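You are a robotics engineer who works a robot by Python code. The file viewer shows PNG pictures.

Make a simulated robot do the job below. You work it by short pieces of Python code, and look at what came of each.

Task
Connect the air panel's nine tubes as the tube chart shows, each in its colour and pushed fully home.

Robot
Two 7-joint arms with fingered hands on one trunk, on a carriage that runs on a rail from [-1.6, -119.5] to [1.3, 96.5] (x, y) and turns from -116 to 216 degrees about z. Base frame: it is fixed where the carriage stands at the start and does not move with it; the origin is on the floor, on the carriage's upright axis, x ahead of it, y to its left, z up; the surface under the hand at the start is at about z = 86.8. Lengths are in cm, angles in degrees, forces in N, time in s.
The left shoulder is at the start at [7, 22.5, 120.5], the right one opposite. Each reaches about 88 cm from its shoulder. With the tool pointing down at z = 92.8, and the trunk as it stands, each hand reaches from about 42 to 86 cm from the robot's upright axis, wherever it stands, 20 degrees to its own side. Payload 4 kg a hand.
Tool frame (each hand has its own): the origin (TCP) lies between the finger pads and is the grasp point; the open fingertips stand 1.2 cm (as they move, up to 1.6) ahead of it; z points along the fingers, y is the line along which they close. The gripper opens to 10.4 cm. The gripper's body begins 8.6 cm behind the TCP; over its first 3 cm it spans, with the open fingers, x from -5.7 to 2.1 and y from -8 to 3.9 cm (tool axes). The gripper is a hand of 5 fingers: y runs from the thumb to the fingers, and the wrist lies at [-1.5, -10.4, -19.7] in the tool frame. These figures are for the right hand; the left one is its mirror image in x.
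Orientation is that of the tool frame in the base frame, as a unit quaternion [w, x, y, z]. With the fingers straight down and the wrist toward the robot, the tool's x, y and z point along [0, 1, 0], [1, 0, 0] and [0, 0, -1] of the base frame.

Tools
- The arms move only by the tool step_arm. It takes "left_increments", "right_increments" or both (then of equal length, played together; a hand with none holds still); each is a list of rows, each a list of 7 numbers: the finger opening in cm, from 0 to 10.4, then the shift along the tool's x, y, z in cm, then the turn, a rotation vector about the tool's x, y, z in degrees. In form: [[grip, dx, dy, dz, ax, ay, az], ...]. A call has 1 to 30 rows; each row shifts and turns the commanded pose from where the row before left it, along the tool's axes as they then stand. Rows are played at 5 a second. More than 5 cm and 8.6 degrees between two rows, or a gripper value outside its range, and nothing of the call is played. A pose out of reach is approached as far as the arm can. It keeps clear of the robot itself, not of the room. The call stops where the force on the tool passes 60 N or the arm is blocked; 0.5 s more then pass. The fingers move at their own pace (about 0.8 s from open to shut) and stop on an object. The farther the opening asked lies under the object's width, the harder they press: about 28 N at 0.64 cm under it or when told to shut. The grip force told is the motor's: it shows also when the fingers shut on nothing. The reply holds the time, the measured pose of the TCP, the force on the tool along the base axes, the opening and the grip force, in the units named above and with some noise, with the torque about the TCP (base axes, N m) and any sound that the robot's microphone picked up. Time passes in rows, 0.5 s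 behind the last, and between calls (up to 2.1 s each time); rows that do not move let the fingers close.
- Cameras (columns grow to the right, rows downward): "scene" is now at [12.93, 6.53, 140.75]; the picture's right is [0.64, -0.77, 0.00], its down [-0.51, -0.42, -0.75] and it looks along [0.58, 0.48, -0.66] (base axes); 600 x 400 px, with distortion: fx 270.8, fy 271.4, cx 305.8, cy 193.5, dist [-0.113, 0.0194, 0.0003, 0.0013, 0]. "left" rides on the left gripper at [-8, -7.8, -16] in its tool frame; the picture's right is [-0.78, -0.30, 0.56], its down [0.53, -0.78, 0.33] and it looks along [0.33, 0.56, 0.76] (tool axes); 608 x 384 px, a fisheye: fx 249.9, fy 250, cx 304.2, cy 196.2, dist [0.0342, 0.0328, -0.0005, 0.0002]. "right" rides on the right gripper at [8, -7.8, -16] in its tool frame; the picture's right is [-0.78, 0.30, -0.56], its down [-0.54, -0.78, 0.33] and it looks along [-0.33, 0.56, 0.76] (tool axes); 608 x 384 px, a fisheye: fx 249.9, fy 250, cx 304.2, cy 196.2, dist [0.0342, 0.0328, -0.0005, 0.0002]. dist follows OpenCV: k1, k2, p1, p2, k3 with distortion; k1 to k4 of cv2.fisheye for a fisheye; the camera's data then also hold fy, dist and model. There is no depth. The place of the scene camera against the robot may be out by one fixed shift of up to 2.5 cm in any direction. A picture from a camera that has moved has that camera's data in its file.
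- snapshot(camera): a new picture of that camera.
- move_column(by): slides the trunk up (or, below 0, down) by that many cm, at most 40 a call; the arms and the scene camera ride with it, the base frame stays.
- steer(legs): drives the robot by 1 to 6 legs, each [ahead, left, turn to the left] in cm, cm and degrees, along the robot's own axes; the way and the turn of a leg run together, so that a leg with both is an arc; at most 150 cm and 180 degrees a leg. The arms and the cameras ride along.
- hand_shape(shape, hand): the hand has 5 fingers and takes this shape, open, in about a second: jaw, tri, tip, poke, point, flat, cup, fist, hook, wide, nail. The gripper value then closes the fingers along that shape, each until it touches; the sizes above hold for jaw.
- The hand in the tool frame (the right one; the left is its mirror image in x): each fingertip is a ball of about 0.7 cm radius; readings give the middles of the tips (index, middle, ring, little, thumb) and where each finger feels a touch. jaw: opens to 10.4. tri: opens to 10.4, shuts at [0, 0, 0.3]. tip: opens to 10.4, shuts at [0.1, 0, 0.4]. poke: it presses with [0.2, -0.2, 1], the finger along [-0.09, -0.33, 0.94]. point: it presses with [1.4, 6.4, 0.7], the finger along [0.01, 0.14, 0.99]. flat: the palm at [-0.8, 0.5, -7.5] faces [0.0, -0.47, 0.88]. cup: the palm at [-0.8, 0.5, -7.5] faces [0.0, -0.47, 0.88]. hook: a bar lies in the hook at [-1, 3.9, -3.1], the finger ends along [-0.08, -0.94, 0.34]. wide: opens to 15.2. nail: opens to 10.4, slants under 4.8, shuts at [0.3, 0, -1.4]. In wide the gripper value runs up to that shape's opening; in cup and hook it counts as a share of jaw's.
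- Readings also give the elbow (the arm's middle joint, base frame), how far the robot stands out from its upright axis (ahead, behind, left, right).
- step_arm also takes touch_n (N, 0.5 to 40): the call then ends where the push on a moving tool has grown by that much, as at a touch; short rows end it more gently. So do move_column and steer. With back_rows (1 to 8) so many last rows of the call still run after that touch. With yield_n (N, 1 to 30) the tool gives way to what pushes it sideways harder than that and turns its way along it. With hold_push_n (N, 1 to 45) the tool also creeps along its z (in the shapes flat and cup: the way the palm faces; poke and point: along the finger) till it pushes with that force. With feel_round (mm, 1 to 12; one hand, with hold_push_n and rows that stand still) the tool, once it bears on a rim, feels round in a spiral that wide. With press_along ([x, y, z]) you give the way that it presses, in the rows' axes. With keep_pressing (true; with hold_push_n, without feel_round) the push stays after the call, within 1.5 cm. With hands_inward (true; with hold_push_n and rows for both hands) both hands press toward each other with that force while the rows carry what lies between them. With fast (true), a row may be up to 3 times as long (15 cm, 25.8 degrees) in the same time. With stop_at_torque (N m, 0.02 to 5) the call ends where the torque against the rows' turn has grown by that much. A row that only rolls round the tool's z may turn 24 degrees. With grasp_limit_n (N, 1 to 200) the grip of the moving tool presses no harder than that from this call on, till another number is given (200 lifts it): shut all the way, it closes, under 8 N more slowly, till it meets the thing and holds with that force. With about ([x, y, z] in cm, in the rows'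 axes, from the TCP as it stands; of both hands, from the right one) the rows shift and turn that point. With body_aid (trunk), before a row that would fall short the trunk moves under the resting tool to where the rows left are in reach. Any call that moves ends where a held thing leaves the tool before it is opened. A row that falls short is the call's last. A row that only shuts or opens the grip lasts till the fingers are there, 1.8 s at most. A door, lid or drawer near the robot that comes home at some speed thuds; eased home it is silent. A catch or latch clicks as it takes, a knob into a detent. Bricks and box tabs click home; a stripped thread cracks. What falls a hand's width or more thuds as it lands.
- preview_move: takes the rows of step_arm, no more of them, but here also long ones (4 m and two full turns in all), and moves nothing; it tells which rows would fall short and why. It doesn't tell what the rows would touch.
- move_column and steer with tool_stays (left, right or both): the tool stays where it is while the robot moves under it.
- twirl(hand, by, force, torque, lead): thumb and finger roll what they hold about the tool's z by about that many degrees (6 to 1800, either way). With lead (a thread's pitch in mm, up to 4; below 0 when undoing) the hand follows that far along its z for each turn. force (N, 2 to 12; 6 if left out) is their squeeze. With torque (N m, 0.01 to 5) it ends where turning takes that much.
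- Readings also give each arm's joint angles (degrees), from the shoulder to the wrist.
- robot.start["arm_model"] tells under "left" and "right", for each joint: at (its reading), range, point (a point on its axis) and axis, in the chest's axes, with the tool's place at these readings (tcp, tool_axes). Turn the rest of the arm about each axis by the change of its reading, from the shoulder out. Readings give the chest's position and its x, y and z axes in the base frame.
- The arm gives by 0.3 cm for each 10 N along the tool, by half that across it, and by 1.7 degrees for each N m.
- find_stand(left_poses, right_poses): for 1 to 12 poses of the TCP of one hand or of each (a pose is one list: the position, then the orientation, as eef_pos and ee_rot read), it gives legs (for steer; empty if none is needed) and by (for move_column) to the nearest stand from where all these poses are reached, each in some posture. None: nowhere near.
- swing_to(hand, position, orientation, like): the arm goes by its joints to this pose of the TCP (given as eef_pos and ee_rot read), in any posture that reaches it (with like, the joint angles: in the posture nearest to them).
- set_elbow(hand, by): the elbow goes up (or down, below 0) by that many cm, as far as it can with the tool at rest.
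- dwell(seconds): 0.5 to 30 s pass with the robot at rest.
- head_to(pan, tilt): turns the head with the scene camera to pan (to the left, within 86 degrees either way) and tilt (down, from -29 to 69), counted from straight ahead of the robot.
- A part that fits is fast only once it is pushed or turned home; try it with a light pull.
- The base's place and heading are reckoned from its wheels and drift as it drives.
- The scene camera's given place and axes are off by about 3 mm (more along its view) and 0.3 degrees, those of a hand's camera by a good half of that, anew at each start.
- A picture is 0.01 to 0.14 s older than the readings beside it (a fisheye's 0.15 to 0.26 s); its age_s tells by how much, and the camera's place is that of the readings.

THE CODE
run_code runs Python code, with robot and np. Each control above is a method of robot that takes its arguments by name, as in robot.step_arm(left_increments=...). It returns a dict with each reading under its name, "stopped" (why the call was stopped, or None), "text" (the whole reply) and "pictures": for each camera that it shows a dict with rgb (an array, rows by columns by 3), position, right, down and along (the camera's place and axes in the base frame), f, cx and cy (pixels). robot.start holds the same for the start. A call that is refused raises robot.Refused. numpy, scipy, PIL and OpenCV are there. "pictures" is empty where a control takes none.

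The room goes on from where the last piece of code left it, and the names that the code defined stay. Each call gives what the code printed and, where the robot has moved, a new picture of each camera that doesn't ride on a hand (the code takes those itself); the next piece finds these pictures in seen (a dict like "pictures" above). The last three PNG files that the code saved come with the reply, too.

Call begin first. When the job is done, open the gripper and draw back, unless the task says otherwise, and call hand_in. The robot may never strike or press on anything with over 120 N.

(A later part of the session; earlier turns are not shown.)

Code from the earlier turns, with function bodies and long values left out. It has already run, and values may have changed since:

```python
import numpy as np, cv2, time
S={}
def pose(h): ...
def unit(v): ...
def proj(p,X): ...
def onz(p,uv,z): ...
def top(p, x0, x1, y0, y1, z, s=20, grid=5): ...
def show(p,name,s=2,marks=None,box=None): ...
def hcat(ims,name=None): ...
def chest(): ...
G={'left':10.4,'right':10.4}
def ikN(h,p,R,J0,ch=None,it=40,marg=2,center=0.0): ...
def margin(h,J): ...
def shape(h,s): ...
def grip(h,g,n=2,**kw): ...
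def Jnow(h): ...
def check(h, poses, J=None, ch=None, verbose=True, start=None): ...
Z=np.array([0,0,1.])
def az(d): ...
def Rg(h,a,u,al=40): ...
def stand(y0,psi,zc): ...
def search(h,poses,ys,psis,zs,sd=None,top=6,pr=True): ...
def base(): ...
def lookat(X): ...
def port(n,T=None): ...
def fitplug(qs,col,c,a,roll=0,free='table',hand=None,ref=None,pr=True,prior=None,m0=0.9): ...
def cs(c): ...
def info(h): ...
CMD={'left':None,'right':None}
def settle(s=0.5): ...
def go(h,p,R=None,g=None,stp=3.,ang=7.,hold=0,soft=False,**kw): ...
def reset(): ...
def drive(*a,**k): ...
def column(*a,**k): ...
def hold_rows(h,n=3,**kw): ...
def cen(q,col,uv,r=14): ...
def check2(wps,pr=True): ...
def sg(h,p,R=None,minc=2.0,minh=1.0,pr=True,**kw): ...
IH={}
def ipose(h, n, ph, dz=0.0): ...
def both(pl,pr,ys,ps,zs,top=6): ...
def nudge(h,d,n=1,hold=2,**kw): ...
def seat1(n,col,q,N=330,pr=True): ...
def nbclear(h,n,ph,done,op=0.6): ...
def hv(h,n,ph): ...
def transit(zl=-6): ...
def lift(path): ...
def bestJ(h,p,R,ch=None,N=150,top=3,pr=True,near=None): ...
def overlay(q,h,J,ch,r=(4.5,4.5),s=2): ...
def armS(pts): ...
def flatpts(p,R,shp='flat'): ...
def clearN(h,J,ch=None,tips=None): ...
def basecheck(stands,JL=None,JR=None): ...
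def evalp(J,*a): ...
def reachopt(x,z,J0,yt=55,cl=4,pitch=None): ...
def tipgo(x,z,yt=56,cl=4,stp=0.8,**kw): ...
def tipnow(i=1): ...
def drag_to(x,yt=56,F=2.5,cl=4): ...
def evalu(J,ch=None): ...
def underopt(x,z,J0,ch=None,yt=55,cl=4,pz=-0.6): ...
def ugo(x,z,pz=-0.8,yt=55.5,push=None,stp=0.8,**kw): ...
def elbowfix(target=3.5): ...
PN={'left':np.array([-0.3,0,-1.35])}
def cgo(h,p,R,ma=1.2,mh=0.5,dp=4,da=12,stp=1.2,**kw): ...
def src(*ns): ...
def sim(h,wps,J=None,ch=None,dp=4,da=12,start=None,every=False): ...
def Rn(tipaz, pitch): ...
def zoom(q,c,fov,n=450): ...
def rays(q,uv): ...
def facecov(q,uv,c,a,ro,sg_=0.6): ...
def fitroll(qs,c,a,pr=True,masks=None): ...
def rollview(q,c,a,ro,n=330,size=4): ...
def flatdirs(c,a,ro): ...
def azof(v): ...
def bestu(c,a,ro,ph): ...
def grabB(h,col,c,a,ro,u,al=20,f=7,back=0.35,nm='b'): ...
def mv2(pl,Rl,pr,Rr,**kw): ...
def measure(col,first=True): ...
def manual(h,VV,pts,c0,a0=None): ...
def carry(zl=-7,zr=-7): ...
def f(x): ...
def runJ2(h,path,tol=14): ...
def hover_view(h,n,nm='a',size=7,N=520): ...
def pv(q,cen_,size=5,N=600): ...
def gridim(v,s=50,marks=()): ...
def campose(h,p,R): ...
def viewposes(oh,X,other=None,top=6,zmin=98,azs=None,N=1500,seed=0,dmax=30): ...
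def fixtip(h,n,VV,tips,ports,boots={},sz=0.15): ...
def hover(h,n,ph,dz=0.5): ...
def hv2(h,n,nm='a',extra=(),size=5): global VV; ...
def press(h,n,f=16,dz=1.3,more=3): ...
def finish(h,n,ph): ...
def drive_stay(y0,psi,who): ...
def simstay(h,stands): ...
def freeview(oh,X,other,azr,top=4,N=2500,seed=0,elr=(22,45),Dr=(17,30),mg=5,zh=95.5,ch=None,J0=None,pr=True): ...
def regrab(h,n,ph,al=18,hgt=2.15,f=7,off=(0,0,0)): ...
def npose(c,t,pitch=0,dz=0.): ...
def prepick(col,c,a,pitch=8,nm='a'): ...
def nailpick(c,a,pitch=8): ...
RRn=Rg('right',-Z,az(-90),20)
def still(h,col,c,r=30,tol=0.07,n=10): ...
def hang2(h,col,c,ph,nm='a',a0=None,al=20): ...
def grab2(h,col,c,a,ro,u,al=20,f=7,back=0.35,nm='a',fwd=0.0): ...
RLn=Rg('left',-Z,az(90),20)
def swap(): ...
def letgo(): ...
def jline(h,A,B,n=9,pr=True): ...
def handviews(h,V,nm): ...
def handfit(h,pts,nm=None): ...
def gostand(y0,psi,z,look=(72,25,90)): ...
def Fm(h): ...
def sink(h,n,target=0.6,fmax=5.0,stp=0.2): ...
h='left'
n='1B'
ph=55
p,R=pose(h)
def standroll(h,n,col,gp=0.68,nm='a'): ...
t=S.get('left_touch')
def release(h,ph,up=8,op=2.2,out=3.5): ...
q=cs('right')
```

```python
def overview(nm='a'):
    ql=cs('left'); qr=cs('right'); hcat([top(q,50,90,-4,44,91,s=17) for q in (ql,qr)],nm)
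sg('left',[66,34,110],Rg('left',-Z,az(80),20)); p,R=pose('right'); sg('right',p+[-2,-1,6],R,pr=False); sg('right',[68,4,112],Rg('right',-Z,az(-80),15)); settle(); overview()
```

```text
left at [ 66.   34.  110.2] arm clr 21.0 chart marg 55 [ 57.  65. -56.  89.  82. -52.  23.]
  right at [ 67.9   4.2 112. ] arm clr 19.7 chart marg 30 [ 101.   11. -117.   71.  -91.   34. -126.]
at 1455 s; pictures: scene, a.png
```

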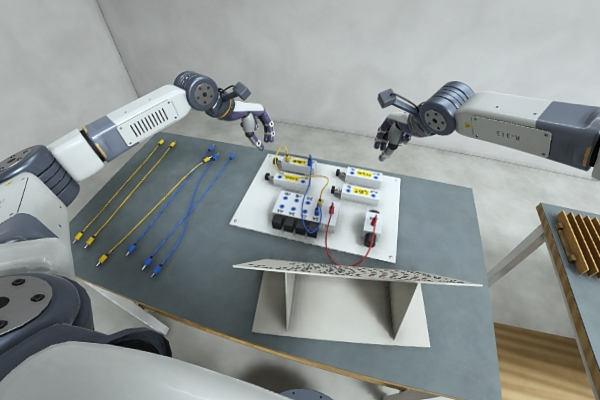

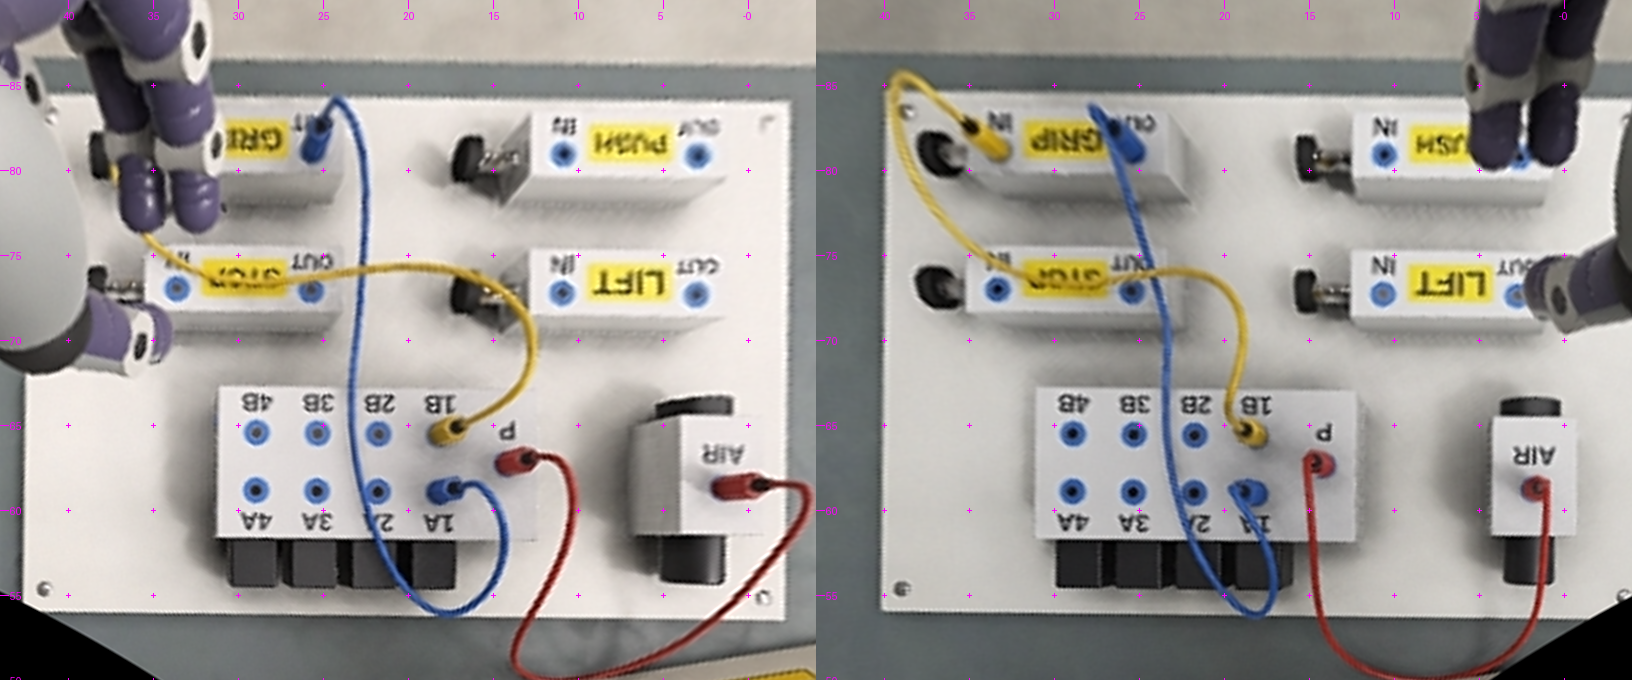

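```python
transit()
c=np.array([82.5,56.3,86.65]); P=[npose(c,0,8,8),npose(c,0,8,0)]
search('left',P,range(20,65,5),range(-50,0,5),(126,130,134),sd=[[80,60,-110,60,65,-70,120.]],top=5)
```

```text
gap 23.0 dist 46 | l err 0.0 m 34 arm 21.4 hand 21.7 [ 79  60 -51  97  90 -81  13] | r err 0.0 m 25 arm 21.4 hand 21.9 [ 130   52 -112  102  -75   58 -147]
   (20, -50, 126) marg 43 clr 8.0 [ 66.  91. -96.  56.  68. -72. 119.] [  56.   81. -102.   45.   78.  -60.  122.]
   (20, -45, 126) marg 40 clr 8.8 [ 68.  84. -93.  55.  64. -75. 119.] [ 58.  75. -96.  44.  71. -64. 121.]
   (20, -40, 126) marg 37 clr 9.6 [ 71.  76. -92.  52.  60. -78. 118.] [ 61.  68. -93.  41.  66. -67. 119.]
   (25, -50, 130) marg 42 clr 13.0 [ 61.  85. -94.  57.  68. -72. 127.] [ 51.  75. -97.  44.  75. -61. 127.]
   (25, -50, 126) marg 38 clr 10.5 [ 68.  89. -94.  61.  65. -77. 125.] [  59.   80. -100.   51.   72.  -66.  128.]
at 1458 s; pictures: scene
```

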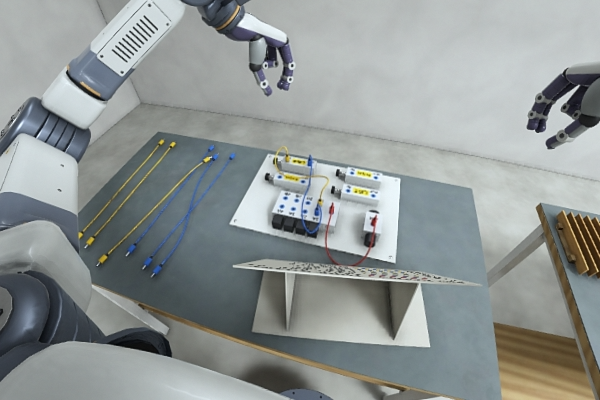

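```python
gostand(38,-38,130,look=(65,58,86))
shape('left','nail'); G['left']=10.4; grip('left',2.5,1,grasp_limit_n=5)
sg('left',[64,58,108],Rn(-70,0),pr=False); sg('left',[58,62,96],Rn(-80,0)); settle(); q=cs('left')
hcat([top(q,48,64,52,66,86.4,s=36)],'b')
sg('left',[72,58,104],Rn(-40,0),pr=False)
c,a=prepick('blue',c,az(-2))
```

```text
(np.float64(7.86), np.float64(-8.0), np.float64(134.89)) (np.float64(7.86), np.float64(-8.0), np.float64(134.89)) [21.78 31.33 23.99 23.37]
   (np.float64(7.86), np.float64(-8.0), np.float64(134.89)) (38, -38, np.float64(134.89)) [21.78 31.33 23.99 19.42]
   (38, -38, np.float64(134.89)) (38, -38, 130) [25.82 30.99 23.99 14.79]
base [  0.36  37.58 -37.9 ] chest [0.59, 37.93, 134.91]
  left at [58.  62.1 95.9] arm clr 24.7 table marg 16 [ 50. 111. -92. 128.  26. -48. 103.]
plug [82.97 56.35 86.65] a [ 1.   -0.07  0.  ] az -3.9 el 0.0 roll 0 rms 0.087 dil [0.37]
  left at [82.8 56.4 87.8] arm clr 13.0 stop marg 32 [ 59.  51. -75.  44.  47. -83. 127.]
plug [82.9  56.38 86.65] a [ 1.   -0.06  0.  ] az -3.4 el 0.0 roll 0 rms 0.083 dil [0.19]
at 1482 s; pictures: scene, b.png, a.png
```

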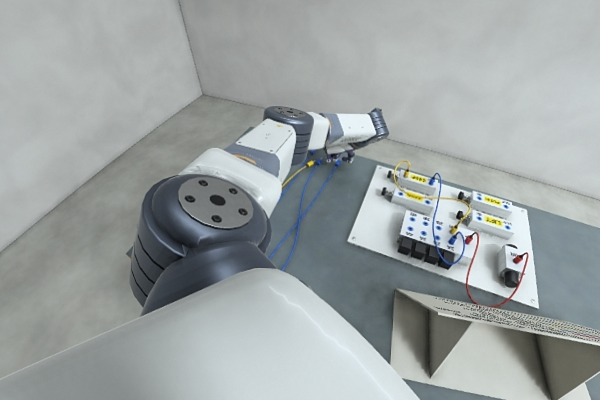

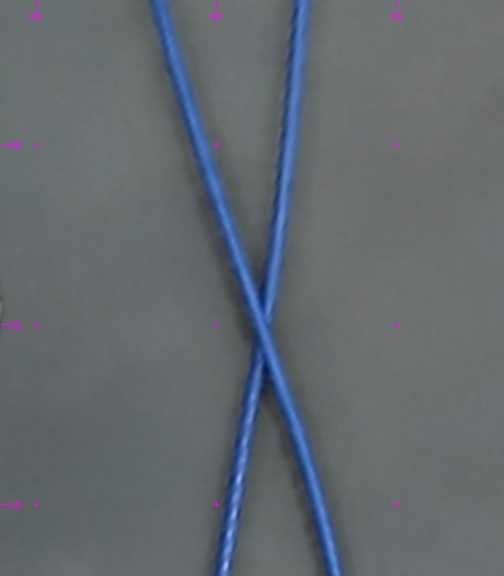

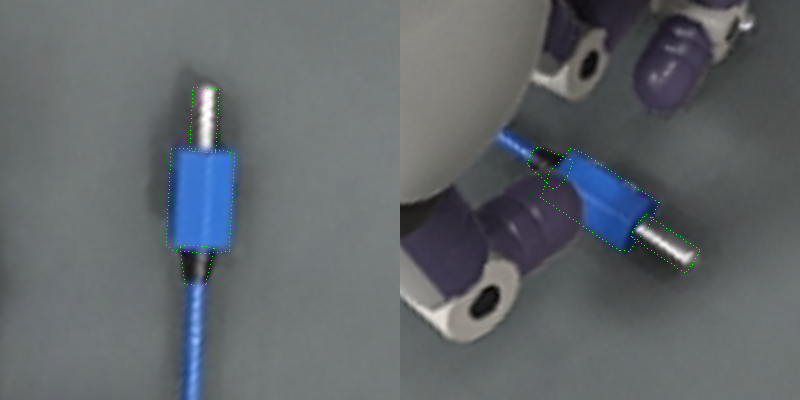

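```python
im=nailpick(c,a); x,y=c[:2]
W=[([x-3,y-1,94],Rn(-22,25)),([x-7,y-2,108],Rn(-52,45)),([x-13,y-3,124],Rn(-76,60)),([66,y-5,140],Rn(-86,70))]
J=sim('left',W,dp=5); ims=[im]
assert S['left_grip_width']>0.85 and margin('left',J)>5
for w in W[:3]:
    cgo('left',*w,dp=10,da=25,stp=1.5); info('left'); ims.append(top(cs('scene'),25,92,45,85,86.4,s=6.7))
hcat(ims,'a')
```

```text
STOP stopped in row 9 (left hand): the force on the tool changed by as much as was asked; the commanded pose now lies on the row's line, as far along as the tool got
  down z 0.11485716794409773 [0.2, 0.5, -0.3]
  left w 1.1 gf 5.0 F [0.0, -1.1, 3.0] tips [-0.21, 1.17, -1.45] [-0.37, -1.36, -1.58] touch [[-0.32, 0.85, -1.25], None, None, None, [-0.28, -0.78, -1.44]]
  left w 0.76 gf 4.9 F [-0.6, -0.1, 0.4] tips [-0.4, 1.02, -1.33] [-0.3, -1.44, -1.56] touch [[-0.31, 0.46, -1.31], None, None, None, [-0.29, -0.8, -1.27]]
[79.9 55.4 94. ] arm 14.9 hand 4.6 marg 29 err 0.00 [ 51.  74. -74.  87.  35. -74. 143.] elbow [ 47.  71. 123.] wrist [ 67.  49. 111.]
[ 75.9  54.4 108. ] arm 24.1 hand 13.2 marg 27 err 0.00 [ 51. 103. -74. 112.  25. -39. 145.] elbow [ 37.  80. 134.] wrist [ 58.  60. 121.]
[ 69.9  53.4 124. ] arm 24.5 hand 25.0 marg 19 err 0.00 [ 35. 128. -60. 114.  48.   8. 132.] elbow [ 29.  80. 147.] wrist [ 55.  68. 133.]
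[ 66.   51.4 140. ] arm 18.2 hand 39.2 marg 1 err 0.00 [ 26. 146. -51. 108.  47.  35. 155.] elbow [ 24.  74. 155.] wrist [ 54.  70. 145.]
Traceback (most recent call last):
  File "code229", line 5, in <module>
    assert S['left_grip_width']>0.85 and margin('left',J)>5
           ^^^^^^^^^^^^^^^^^^^^^^^^^^^^^^^^^^^^^^^^^^^^^^^^
AssertionError
at 1491 s; pictures: scene
```

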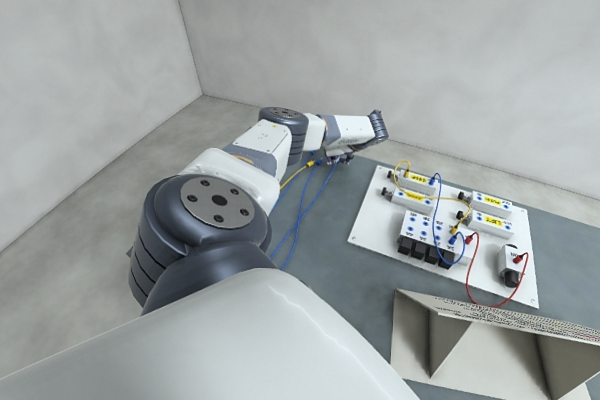

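```python
hcat([im],'a'); info('left')
J=sim('left',[([x-3,y-1,94],Rn(-22,25)),([x-7,y-2,102],Rn(-40,38))],dp=5)
p1=np.array([x-7,y-2,102]); R1=Rn(-40,38)
for t in np.linspace(0,1,6)[1:]:
    ch=stand(*(np.array([38,-38,130])*(1-t)+t*np.array([55,-29,135]))); Jn,e,_=ikN('left',p1,R1,J,ch=ch,it=15); J=Jn[0]; print(np.round(J),e)
sim('left',[([69,53,114],Rn(-62,50)),([64,52,128],Rn(-78,60)),([60,50,140],Rn(-80,68)),([59,49,152],Rn(-80,70))],J=J,ch=ch,start=(p1,R1),dp=5)
```

```text
left w 0.79 gf 3.5 F [-0.1, -0.2, -0.9] tips [-0.31, 1.1, -1.37] [-0.3, -1.44, -1.56] touch [[-0.3, 0.48, -1.3], None, None, None, [-0.37, -0.77, -1.42]]
[79.9 55.4 94. ] arm 14.9 hand 4.6 marg 29 err 0.00 [ 51.  74. -74.  87.  35. -74. 143.] elbow [ 47.  71. 123.] wrist [ 67.  49. 111.]
[ 75.9  54.4 102. ] arm 23.3 hand 12.6 marg 23 err 0.00 [ 49.  93. -74. 109.  25. -57. 149.] elbow [ 41.  78. 130.] wrist [ 59.  55. 117.]
[ 50.  85. -73. 108.  23. -63. 148.] [0.]
[ 51.  76. -72. 106.  22. -68. 147.] [0.]
[ 53.  68. -72. 103.  20. -73. 146.] [0.]
[ 54.  59. -73.  99.  18. -76. 145.] [0.]
[ 56.  51. -73.  94.  16. -78. 144.] [0.]
[ 69  53 114] arm 25.4 hand 19.7 marg 25 err 0.00 [ 57.  70. -70. 119.  18. -62. 140.] elbow [ 43.  93. 128.] wrist [ 52.  62. 126.]
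[ 64  52 128] arm 26.4 hand 26.2 marg 16 err 0.00 [ 67.  82. -62. 128.  41. -47. 127.] elbow [ 40.  97. 133.] wrist [ 50.  67. 137.]
[ 60  50 140] arm 22.7 hand 22.6 marg 13 err 0.00 [ 78.  79. -54. 131.  54. -56. 126.] elbow [ 41.  96. 135.] wrist [ 46.  67. 146.]
[ 59  49 152] arm 21.5 hand 21.4 marg 15 err 0.00 [ 94.  67. -48. 121.  66. -72. 120.] elbow [ 45.  91. 137.] wrist [ 45.  66. 157.]
at 1491 s; pictures: a.png
```

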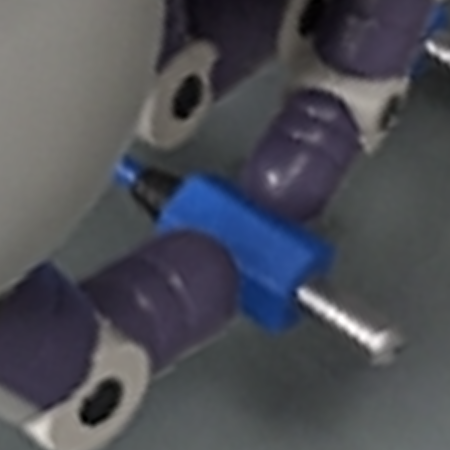

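```python
def reseat():
    h='left'; p,R=pose(h); pt=np.array([p[0],p[1],86.7])-[0,0,(R@PN[h])[2]]
    go(h,pt+0.7*Z,R,stp=0.8); go(h,pt-0.3*Z,R,stp=0.2,hold=1,touch_n=2.5,soft=True)
    hold_rows(h,5,grasp_limit_n=2,hold_push_n=5,press_along=[float(v) for v in R.T@(-Z)]); CMD[h]=None; info(h)
    hold_rows(h,3,grasp_limit_n=3.5); p=pose(h)[0]; go(h,p+[-0.3,0,2.6],R,stp=0.7,hold=1); info(h)
    p,R=pose(h); return zoom(cs(h),p+R@PN[h],20,450)
hcat([im,reseat()],'a')
```

```text
STOP stopped in row 4 (left hand): the force on the tool changed by as much as was asked; the commanded pose now lies on the row's line, as far along as the tool got
  left w 0.83 gf 1.9 F [0.1, 0.3, 4.1] tips [-0.25, 1.03, -1.36] [-0.18, -1.44, -1.5] touch [[-0.33, 0.74, -1.15], None, None, None, [-0.3, -0.83, -1.37]]
  left w 0.75 gf 3.1 F [0.2, 0.1, 0.3] tips [-0.26, 0.98, -1.34] [-0.18, -1.44, -1.5] touch [[-0.25, 0.53, -1.37], None, None, None, [-0.23, -0.77, -1.36]]
at 1497 s; pictures: scene, a.png
```

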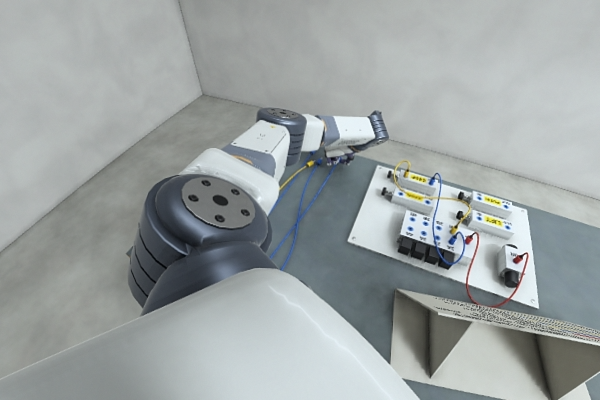

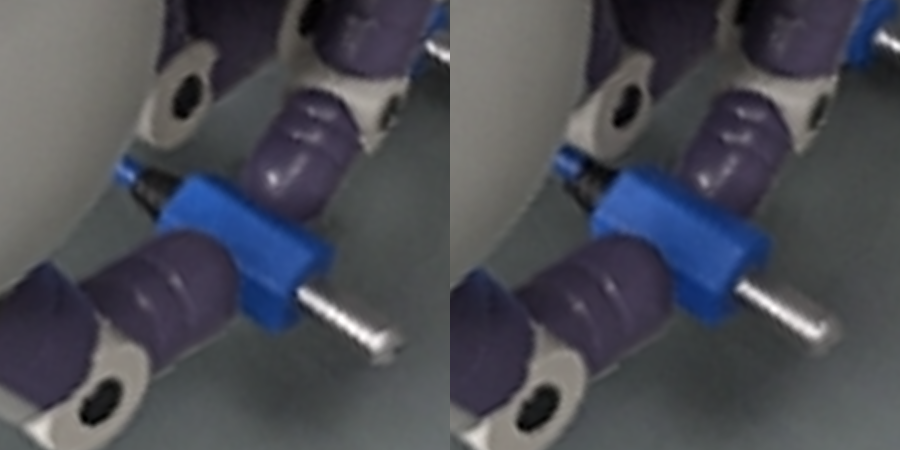

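```python
def okn():
    t=S.get('left_touch'); info('left'); assert t and t[0] and t[4] and S['left_grip_width']>0.55
for w in [([x-3,y-1,94],Rn(-22,25)),([x-7,y-2,102],Rn(-40,38))]: cgo('left',*w,dp=10,da=25,stp=1.5); okn()
print(basecheck([(38,-38,130),(38,-38,135),(55,-29,135)]))
column(135,tool_stays='left'); drive(55,-29,tool_stays='left'); reset(); lookat([60,52,100]); okn(); ims=[show(cs('scene'),None,1.3)]
for w in [([69,53,114],Rn(-62,50)),([64,52,128],Rn(-78,60))]: cgo('left',*w,dp=10,da=25,stp=1.5); okn()
ims.append(show(cs('scene'),None,1.3)); hcat(ims,'a')
```

```text
at [79.96 55.4  93.79] [ 50.  74. -72.  86.  34. -74. 142.] [18.6, 8.5]
  left w 0.81 gf 3.6 F [-0.2, -0.2, 0.5] tips [-0.38, 1.0, -1.39] [-0.18, -1.44, -1.5] touch [[-0.34, 0.48, -1.41], None, None, None, [-0.32, -0.82, -1.41]]
  at [ 75.97  54.33 101.82] [ 46.  93. -71. 109.  25. -57. 149.] [25.8, 16.0]
  left w 0.81 gf 3.5 F [0.2, 0.1, -0.9] tips [-0.38, 1.0, -1.39] [-0.18, -1.44, -1.5] touch [[-0.39, 0.5, -1.39], None, None, None, [-0.36, -0.83, -1.39]]
   (38, -38, 130) (38, -38, 135) [25.91 16.11 23.97 14.96]
   (38, -38, 135) (55, -29, 135) [29.14 21.11 23.97 19.71]
14.95622150461026
base [  0.65  55.29 -28.8 ] chest [0.71, 55.08, 135.02]
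  left w 0.82 gf 3.3 F [0.8, -0.6, 0.5] tips [-0.38, 1.0, -1.39] [-0.18, -1.44, -1.5] touch [[-0.39, 0.43, -1.42], None, None, None, [-0.31, -0.84, -1.44]]
  at [ 68.98  53.04 113.82] [ 58.  69. -70. 119.  18. -62. 140.] [27.5, 26.8]
  left w 0.82 gf 3.6 F [-0.3, -0.1, -0.9] tips [-0.38, 1.0, -1.39] [-0.18, -1.44, -1.5] touch [[-0.4, 0.51, -1.37], None, None, None, [-0.3, -0.81, -1.47]]
  at [ 63.88  51.99 128.07] [ 65.  81. -60. 128.  40. -47. 127.] [26.2, 26.1]
  left w 0.82 gf 3.9 F [-0.3, 0.0, -1.3] tips [-0.38, 1.0, -1.39] [-0.18, -1.44, -1.5] touch [[-0.41, 0.45, -1.41], None, None, None, [-0.3, -0.82, -1.43]]
at 1518 s; pictures: scene, a.png
```

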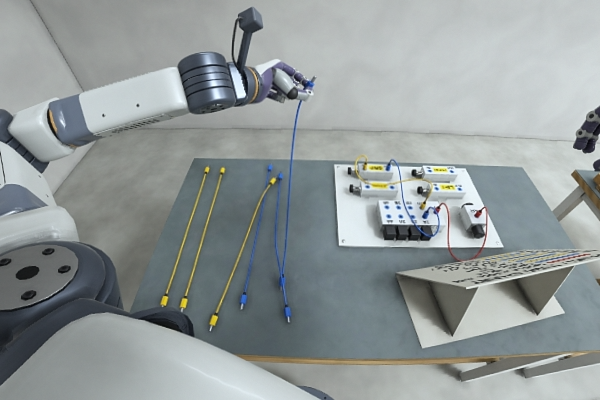

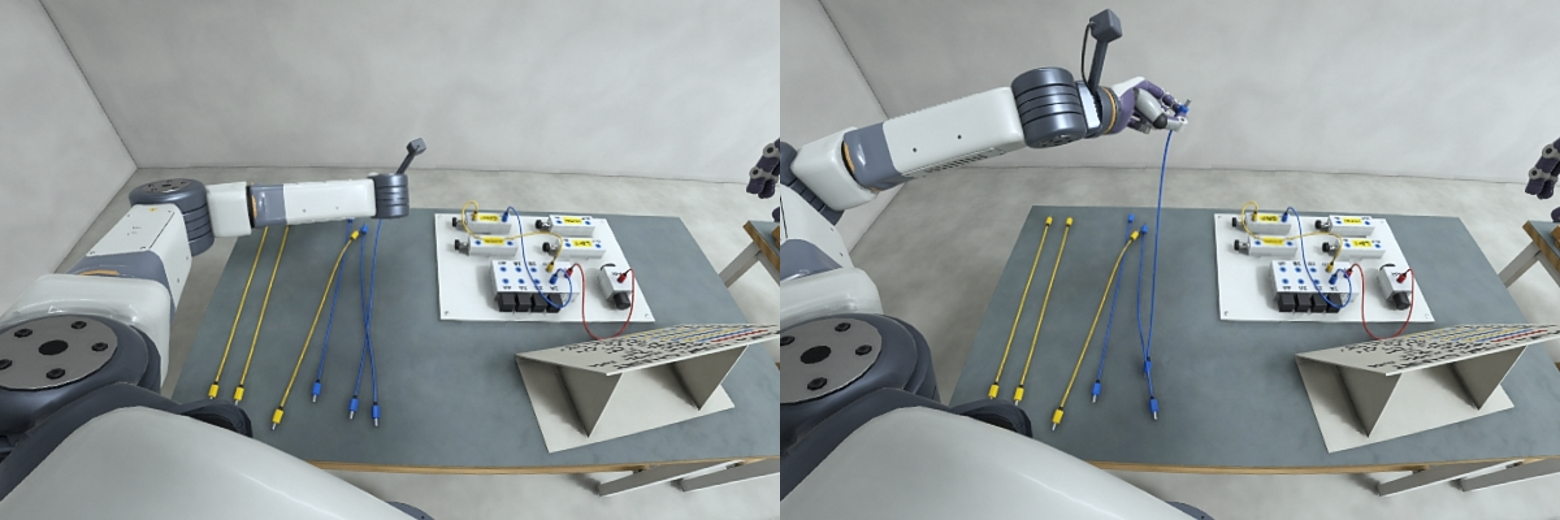

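```python
ims=[]
for w in [([63,50,133],Rn(-79,64)),([61,49,141],Rn(-80,68))]:
    cgo('left',*w,dp=10,da=25,stp=0.7); okn(); ims.append(zoom(cs('scene'),[52,56,90],50,600))
hcat(ims,'a')
```

```text
at [ 62.96  50.15 132.73] [ 74.  79. -61. 128.  45. -50. 127.] [25.4, 25.2]
  left w 0.82 gf 3.3 F [0.2, -0.2, 0.3] tips [-0.38, 1.0, -1.39] [-0.18, -1.44, -1.5] touch [[-0.43, 0.5, -1.39], None, None, None, [-0.34, -0.86, -1.56]]
  at [ 60.96  49.21 140.95] [ 81.  76. -55. 128.  55. -58. 125.] [23.5, 23.4]
  left w 0.85 gf 2.8 F [0.6, 0.2, 0.1] tips [-0.38, 1.0, -1.39] [-0.18, -1.44, -1.5] touch [[-0.38, 0.49, -1.43], None, None, None, [-0.3, -0.8, -1.47]]
at 1525 s; pictures: scene, a.png
```

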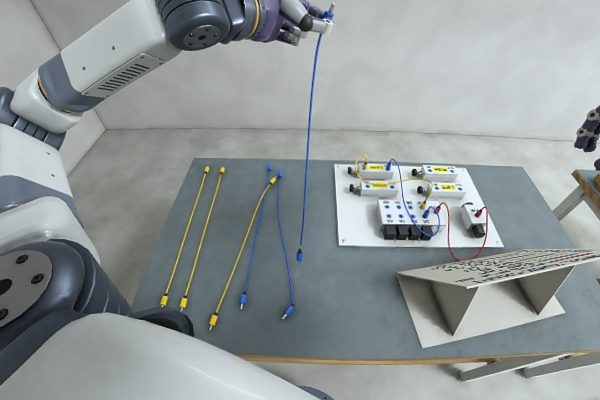

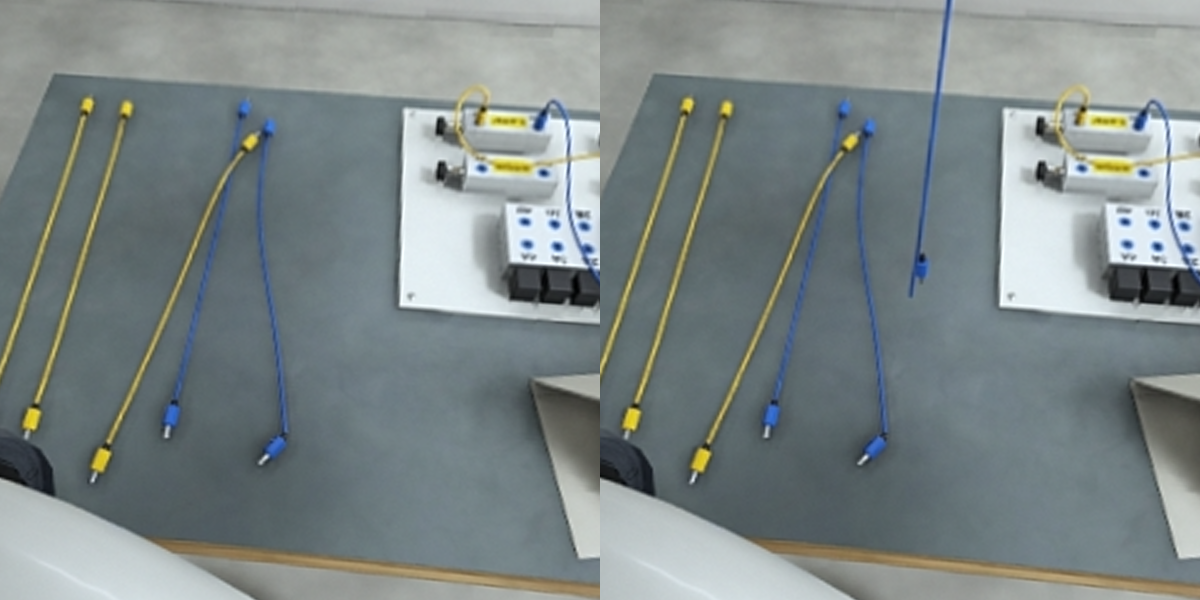

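```python
def tohang(col):
    cgo('left',[59,49,152],Rn(-80,70),dp=10,stp=1.0); okn(); lookat([60,50,110])
    grip('right',3.6,1,grasp_limit_n=7)
    sg('right',[52,28,122.],RRn,stp=4,pr=False); sg('right',[58,34,108.],RRn,stp=3,pr=False); settle(4.0)
    p,R=pose('left'); c=p+R@PN['left']-47*Z+[0,1.5,0]
    for i in range(6):
        us=[]
        for k in range(4): q=cs('right'); us.append(cen(q,col,proj(q,c),45)); hold_rows('right',1)
        d=np.ptp(np.array(us),axis=0).max(); print('  swing px',round(d,1))
        if d<2.5: break
        settle(4)
    return hang2('right',col,c,-90)
c,a,ro,Q=tohang('blue'); okn()
```

```text
at [ 59.03  48.97 151.93] [ 96.  67. -50. 121.  66. -72. 120.] [21.5, 21.4]
  left w 0.85 gf 3.5 F [0.5, 0.1, -0.1] tips [-0.38, 1.0, -1.39] [-0.18, -1.44, -1.5] touch [[-0.38, 0.52, -1.33], None, None, None, [-0.33, -0.8, -1.45]]
  swing px 0.1
  rough [ 58.79  51.67 104.67] [1.48, 1.16]
plug [ 58.86  51.66 105.09] a [ 0.03  0.   -1.  ] az 8.9 el -88.4 roll 10 rms 0.201 dil [ 0.05 -0.27 -0.1 ]
   view 0 n 331 best 54.0 contrast 2.06
   view 1 n 129 best 0.0 contrast 2.65
   view 2 n 244 best 51.0 contrast 1.61
  flats toward [-114, -54]
  left w 0.85 gf 3.7 F [-0.9, 0.2, -0.6] tips [-0.38, 1.0, -1.39] [-0.18, -1.44, -1.5] touch [[-0.3, 0.48, -1.35], None, None, None, [-0.36, -0.77, -1.54]]
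at 1552 s; pictures: scene, a.png
```

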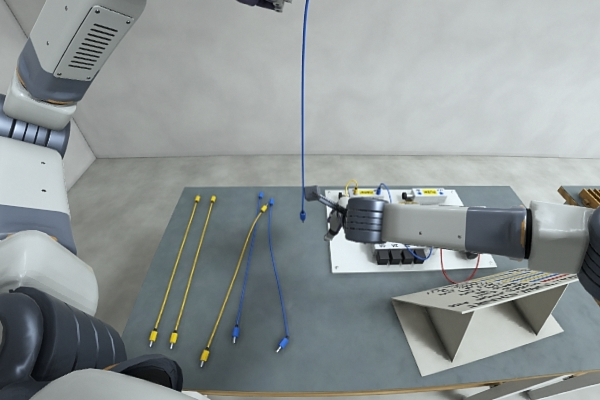

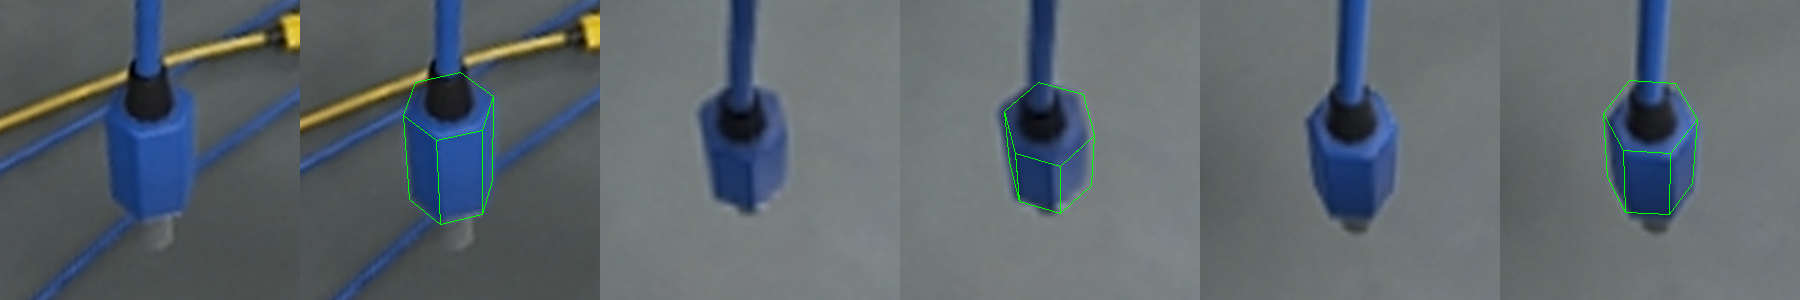

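```python
u=bestu(c,a,ro,-90)[0]; grab2('right','blue',c,a,ro,u)
sg('right',[58,44,114],RRn,stp=1.5)
SW=[(([66,55,147],Rn(-75,76)),([58,41,120],RRn)),(([69,56,133],Rn(-72,80)),([58,42,127],RRn)),(([68,56,120],Rn(-75,78)),([60,44,136],RRn))]
print(check2([((np.array(l[0],float),l[1]),(np.array(r[0],float),r[1])) for l,r in SW]))
```

```text
[ 56.7  47.  105.7] err 0.0 marg 21 arm 12.4 chart hand 17.7 plate [  91.   -2. -111.   88. -135.   55.  -65.]
   [ 58.7  51.6 105.8] err 0.0 marg 13 arm 13.6 chart hand 18.5 table [  90.  -10. -110.   80. -132.   55.  -66.]
  correction [-0.07 -0.1   0.  ]
  right w 0.59 gf 7.1 F [-0.7, -0.7, 0.3] tips [0.91, 1.04, 0.44] [-0.04, -1.2, 0.34] touch [[0.64, 0.59, 0.25], [-0.55, 0.29, 0.75], None, None, [0.2, -0.67, 0.39]]
  right at [ 58.   43.8 114. ] arm clr 14.2 chart marg 31 [  84.    8.  -88.   84. -115.   53. -119.]
  gap 17.1 dist 31 | l err 0.0 m 22 arm 43.0 hand 53.8 [ 81  81 -51 120  59 -50 122] | r err 0.0 m 34 arm 18.3 hand 26.0 [  89   11  -85   84 -107   57 -125]
  gap 14.9 dist 19 | l err 0.0 m 13 arm 42.2 hand 42.5 [ 62  87 -62 123  16 -31 159] | r err 0.0 m 32 arm 22.0 hand 31.8 [  95    9  -81   82 -101   62 -126]
  gap 13.7 dist 22 | l err 0.0 m 1 arm 31.6 hand 29.7 [  5  77 -21 118 -12 -24 169] | r err 0.0 m 24 arm 23.9 hand 35.4 [ 103    1  -76   69  -94   68 -131]
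True
at 1563 s; pictures: scene, a.png
```

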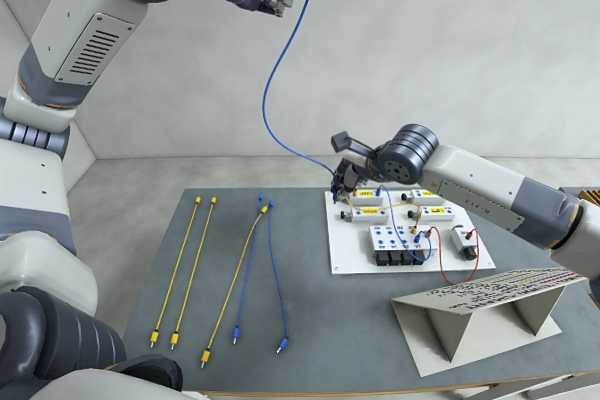

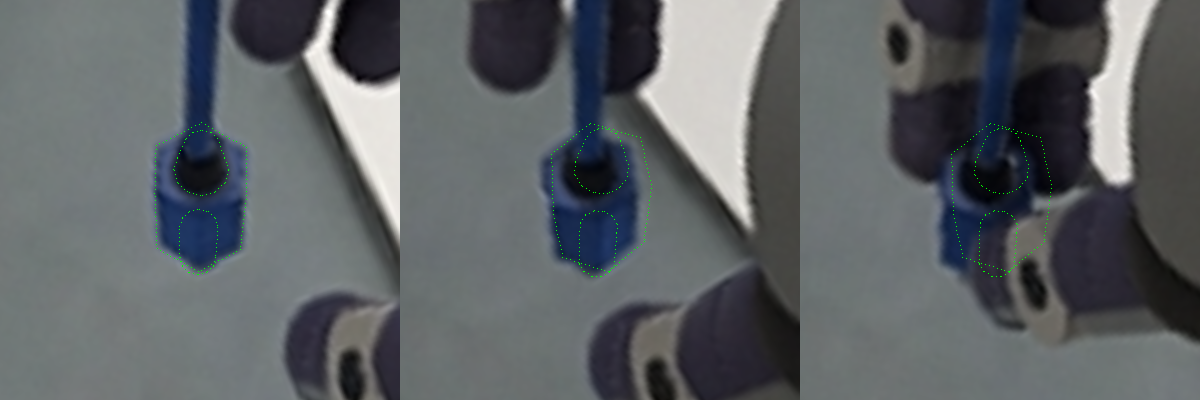

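```python
SW=[(([66,55,147],Rn(-75,76)),([58,41,120],RRn)),(([69,55,133],Rn(-80,76)),([58,42,127],RRn)),(([68,55,121],Rn(-88,72)),([60,44,136],RRn))]
def swap():
    assert check2([((np.array(l[0],float),l[1]),(np.array(r[0],float),r[1])) for l,r in SW])
    for l,r in SW: mv2(*l,*r,stp=1.8); print(np.round(Jnow('left')))
    info('left'); info('right'); im=show(cs('scene'),None,1.2)
    grip('left',4.0,3,grasp_limit_n=7); reset()
    p,R=pose('left'); go('left',p+[0,5,1],R,stp=1.5)
    sg('left',[64,60,107],RLn); shape('left','tri'); G['left']=10.4; grip('left',3.6,1); info('right')
    hcat([im,show(cs('left'),None,1.25)],'b')
swap()
```

```text
gap 17.1 dist 31 | l err 0.0 m 22 arm 43.0 hand 53.8 [ 81  81 -51 120  59 -50 122] | r err 0.0 m 34 arm 18.3 hand 26.0 [  89   11  -85   84 -107   57 -125]
  gap 14.3 dist 18 | l err 0.0 m 23 arm 42.1 hand 42.9 [ 64  86 -62 118  39 -23 134] | r err 0.0 m 32 arm 22.0 hand 31.8 [  95    9  -81   82 -101   62 -126]
  gap 13.0 dist 20 | l err 0.0 m 22 arm 34.7 hand 31.3 [ 48  84 -62 112  11  -7 150] | r err 0.0 m 24 arm 23.9 hand 35.4 [ 103    1  -76   69  -94   68 -131]
[ 81.  82. -51. 120.  60. -50. 122.]
[ 62.  86. -60. 118.  39. -22. 133.]
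[ 43.  84. -57. 112.  12.  -7. 148.]
  left w 0.85 gf 3.7 F [-0.1, 0.3, 0.2] tips [-0.38, 1.0, -1.39] [-0.18, -1.44, -1.5] touch [[-0.41, 0.43, -1.36], None, None, None, [-0.23, -0.82, -1.48]]
  right w 0.56 gf 7.0 F [1.2, 0.3, -0.2] tips [0.91, 1.04, 0.44] [-0.04, -1.2, 0.34] touch [[0.73, 0.58, 0.3], [-0.5, 0.27, 0.6], None, None, [0.2, -0.63, 0.3]]
SOUND: heard: thud
  left at [ 64.1  60.  107.1] arm clr 29.3 table marg 26 [ 15.  66. -20. 118.  41. -65.  73.]
  right w 0.58 gf 7.4 F [-0.3, 0.0, 0.2] tips [0.91, 1.04, 0.44] [0.04, -1.08, 0.3] touch [[0.79, 0.56, 0.36], [-0.43, 0.39, 0.61], None, None, [0.26, -0.62, 0.24]]
at 1581 s; pictures: scene, b.png
```

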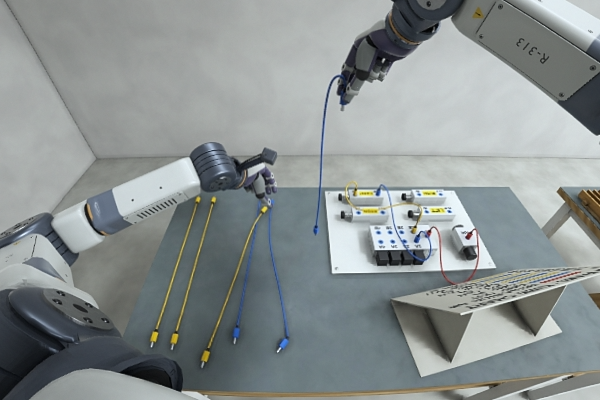

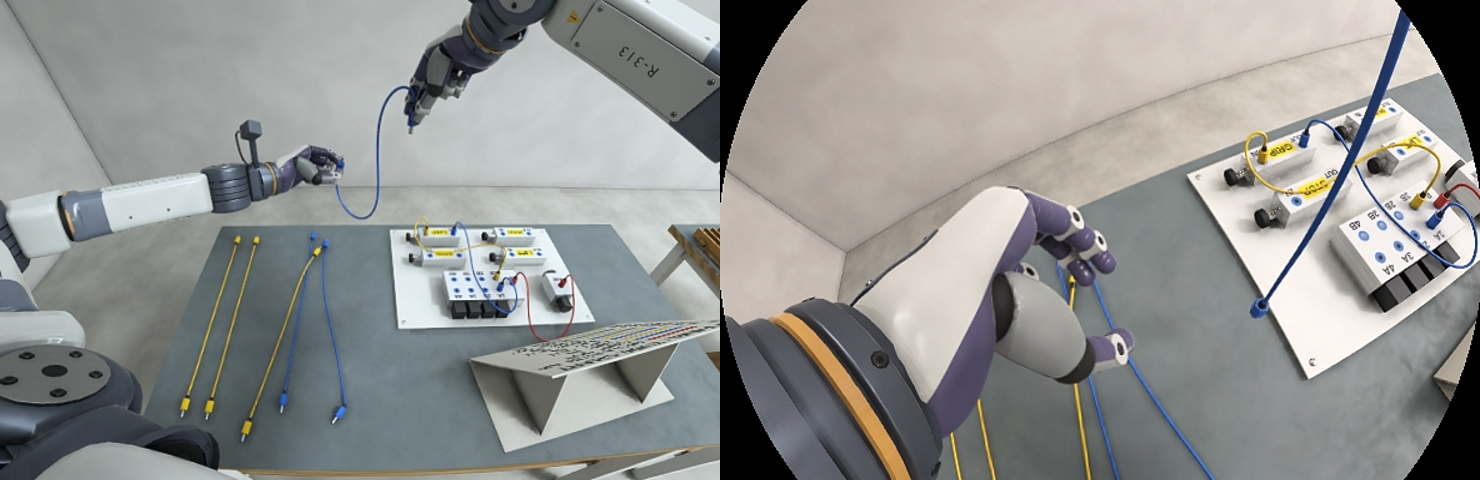

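```python
p,R=pose('right'); ql,qr=cs('left'),cs('scene')
ul=cen(ql,'blue',np.array([1260-720,308])/1.25,8); c=onz(ql,ul,95.0); print(c)
c,a,ro,Q=hang2('left','blue',c,90); print(Jnow('left'))
```

```text
[62.12 48.21 95.  ]
  rough [61.85 48.26 95.75] [1.14, 0.94]
plug [62.16 48.03 95.87] a [ 0.03  0.03 -1.  ] az 50.5 el -87.7 roll 16 rms 0.191 dil [-0.53 -0.04 -0.74]
   view 0 n 359 best 12.0 contrast 2.38
   view 1 n 161 best 18.0 contrast 1.63
   view 2 n 261 best 18.0 contrast 1.47
  flats toward [105, 45]
[ 19.8  55.9 -35.8  97.7  48.7 -42.8  43.3]
at 1588 s; pictures: scene, a.png
```

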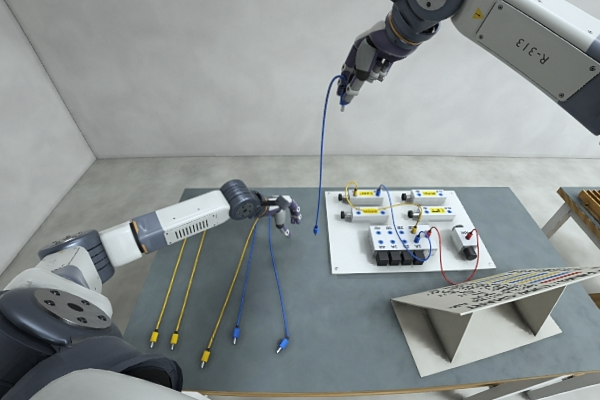

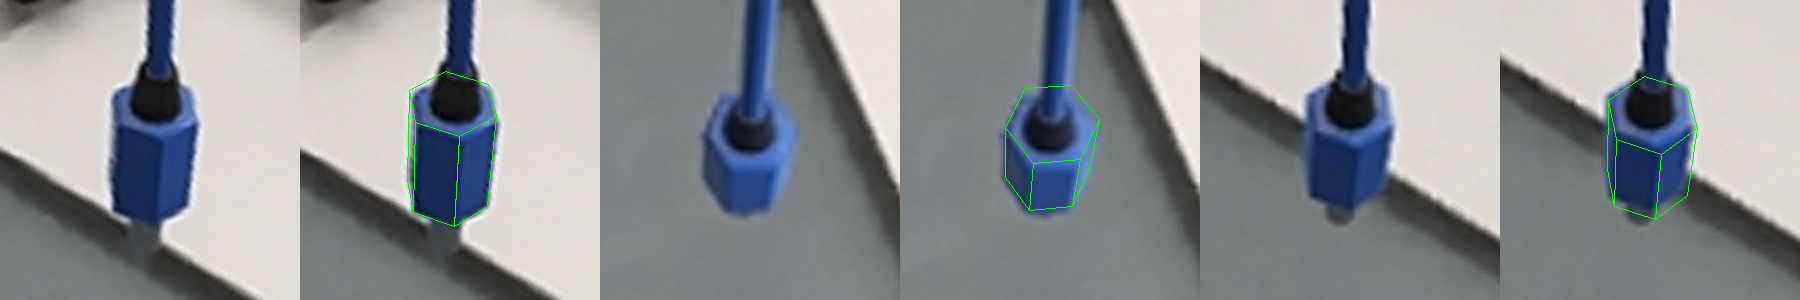

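```python
u=bestu(c,a,ro,90)[0]; grab2('left','blue',c,a,ro,u,fwd=-0.12); hold_rows('left',1,grasp_limit_n=4.5)
mv2([61,58,104],RLn,[60,44,127],RRn,stp=1.5); carry(); info('left'); info('right')
IH0={'left':(np.array([-0.1,0.2,0.8]),unit([0.26,-0.06,0.96]),0.),'right':(np.array([-0.1,0.2,0.78]),unit([-0.29,-0.07,0.95]),0.)}
IH.update(IH0)
for phR in (-80,-100):
    both([(np.array([66,17,103.]),Rg('left',-Z,az(90),25))],hv('right','LIFTOUT',phR),range(-20,25,5),range(-10,40,5),(130,136),top=3)
```

```text
[60.7 52.8 96.7] err 0.0 marg 30 arm 17.8 table hand 7.9 table [ 14.  41. -32. 114.   6. -79.  90.]
   [62.  48.  96.6] err 0.0 marg 34 arm 16.5 table hand 9.3 table [ 21.  34. -35. 107.   3. -81.  88.]
  correction [ 0.05  0.13 -0.  ]
  left w 0.68 gf 7.0 F [0.2, 0.8, -0.1] tips [-0.89, 0.91, 0.44] [0.13, -1.31, 0.33] touch [[-0.57, 0.44, 0.48], [0.73, 0.47, 0.46], None, None, [0.09, -0.73, 0.32]]
  left w 0.62 gf 3.5 F [0.5, -0.1, -0.4] tips [-0.96, 0.94, 0.41] [0.01, -1.26, 0.31] touch [[-0.59, 0.41, 0.48], [0.62, 0.45, 0.42], None, None, [0.04, -0.72, 0.31]]
  right w 0.6 gf 7.1 F [0.3, 0.3, 0.1] tips [0.89, 0.92, 0.42] [0.0, -1.26, 0.22] touch [[0.64, 0.63, 0.43], [-0.39, 0.28, 0.5], None, None, [0.17, -0.58, 0.39]]
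(0, 15, 130) L m 46 c 8.6 [ 72.  23. -77.  73.  69. -47.  43.] R m 31 c 8.9 [  71.   35.  -94.   73. -133.   34. -108.]
(5, 20, 130) L m 33 c 9.2 [ 73.  10. -79.  66.  67. -47.  45.] R m 30 c 8.6 [  67.   50.  -90.   81. -134.   33. -110.]
(-5, 10, 136) L m 56 c 8.9 [ 65.  33. -76.  73.  72. -40.  36.] R m 33 c 8.3 [  68.   15.  -99.   52. -131.   27. -111.]
(-10, 10, 130) L m 62 c 6.1 [ 70.  39. -73.  74.  80. -46.  29.] R m 26 c 7.2 [  77.    7. -106.   55. -138.   48.  -78.]
(-10, 15, 130) L m 53 c 5.1 [ 71.  30. -73.  67.  81. -48.  25.] R m 23 c 8.5 [  77.   15. -105.   63. -141.   50.  -74.]
(-5, 5, 130) L m 61 c 8.7 [ 69.  43. -74.  83.  72. -45.  42.] R m 26 c 6.1 [  76.    7. -105.   56. -138.   45.  -81.]
at 1604 s; pictures: scene, a.png
```

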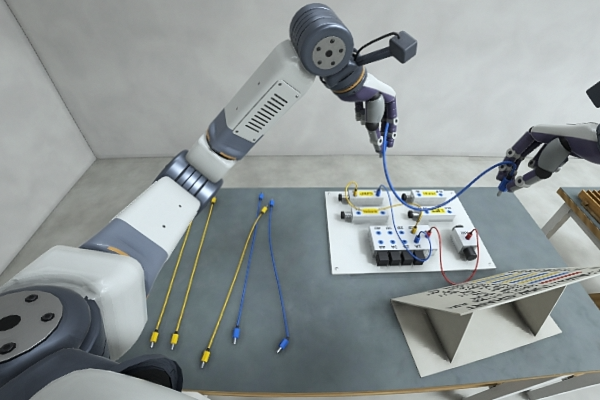

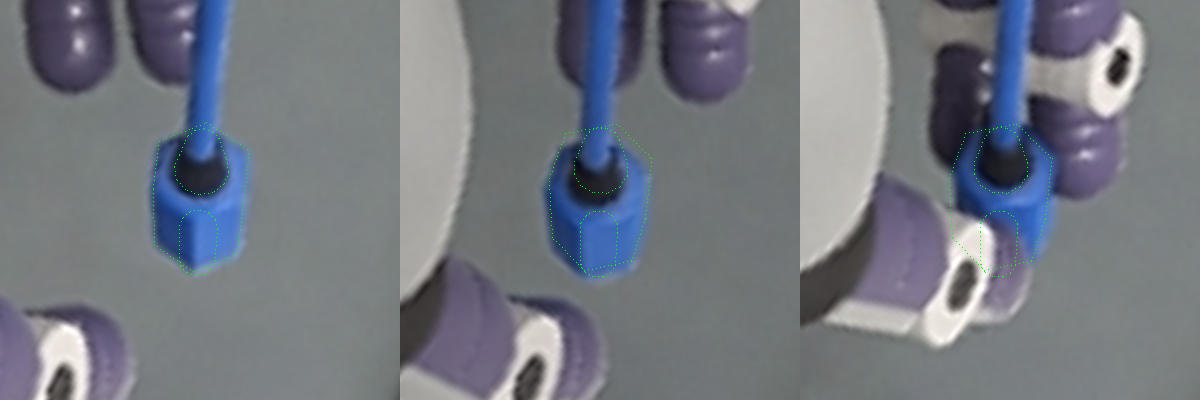

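```python
IH['left']=(np.array([0.08,0.1,0.8]),unit([0.32,-0.03,0.95]),0.)
def basecheck_q(st_):
    import io,contextlib
    with contextlib.redirect_stdout(io.StringIO()): return basecheck(st_)
def gostand(y0,psi,z,look=(72,18,90),stay=None):
    b=base(); zc=chest()[0][2]; path=[(b[1],b[2],zc),(b[1],b[2],max(z,zc)),(b[1],psi,max(z,zc)),(y0,psi,max(z,zc)),(y0,psi,z)]; path2=[path[1],(y0,b[2],max(z,zc)),path[3],path[1]]
    m=min(basecheck_q(path),basecheck_q(path2)); print('  base clr %.1f'%m); assert m>3.5,m
    kw={} if stay is None else dict(tool_stays=stay)
    if z>zc+0.7: column(z,**kw)
    if stay: drive(b[1],psi,**kw)
    drive(y0,psi,**kw)
    if z<zc-0.7: column(z,**kw)
    reset(); lookat(list(look))
gostand(0,10,133)
h='right'; n='LIFTOUT'; ph=-85; pH=ipose(h,n,ph,0.5); check(h,[ipose(h,n,ph,14),pH])
VP=viewposes('left',port(n),other=pH,N=6000,zmin=101.5,azs=(70,135),dmax=26)
```

```text
base clr 8.9
base [ 0.24 -0.83  9.9 ] chest [-0.02, -0.29, 135.36]
   [ 72.7   2.6 107.6] err 0.0 marg 36 arm 14.2 chart hand 15.8 air [  79.   30.  -86.   77. -128.   51. -111.]
   [72.7  2.6 94.1] err 0.0 marg 26 arm 7.5 chart hand 2.4 lift [  68.   25.  -89.   66. -138.   38. -108.]
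   [ 71.  23. 102.] ph 104 al 58 D 40 el 42 az 113 dz 18 arm 4.9 gap 18.4 [ 44.  18. -25.  58.  77. -44.  16.]
   [ 68.  23. 102.] ph 104 al 61 D 41 el 40 az 119 dz 14 arm 6.3 gap 17.8 [ 37.  22. -25.  68.  78. -43.  20.]
   [ 66.  22. 102.] ph 86 al 32 D 39 el 48 az 123 dz 14 arm 6.8 gap 17.0 [ 48.  23. -35.  68.  65. -60.  13.]
   [ 70.  26. 102.] ph 105 al 45 D 40 el 44 az 114 dz 17 arm 6.4 gap 20.6 [ 44.  22. -29.  63.  62. -48.  26.]
   [ 65.  23. 102.] ph 52 al 10 D 40 el 46 az 129 dz 18 arm 6.9 gap 14.3 [ 57.  22. -43.  60.  72. -70. -25.]
   [ 69.  23. 103.] ph 112 al 59 D 41 el 43 az 119 dz 18 arm 5.5 gap 17.3 [ 36.  22. -26.  73.  63. -39.  37.]
at 1614 s; pictures: scene
```

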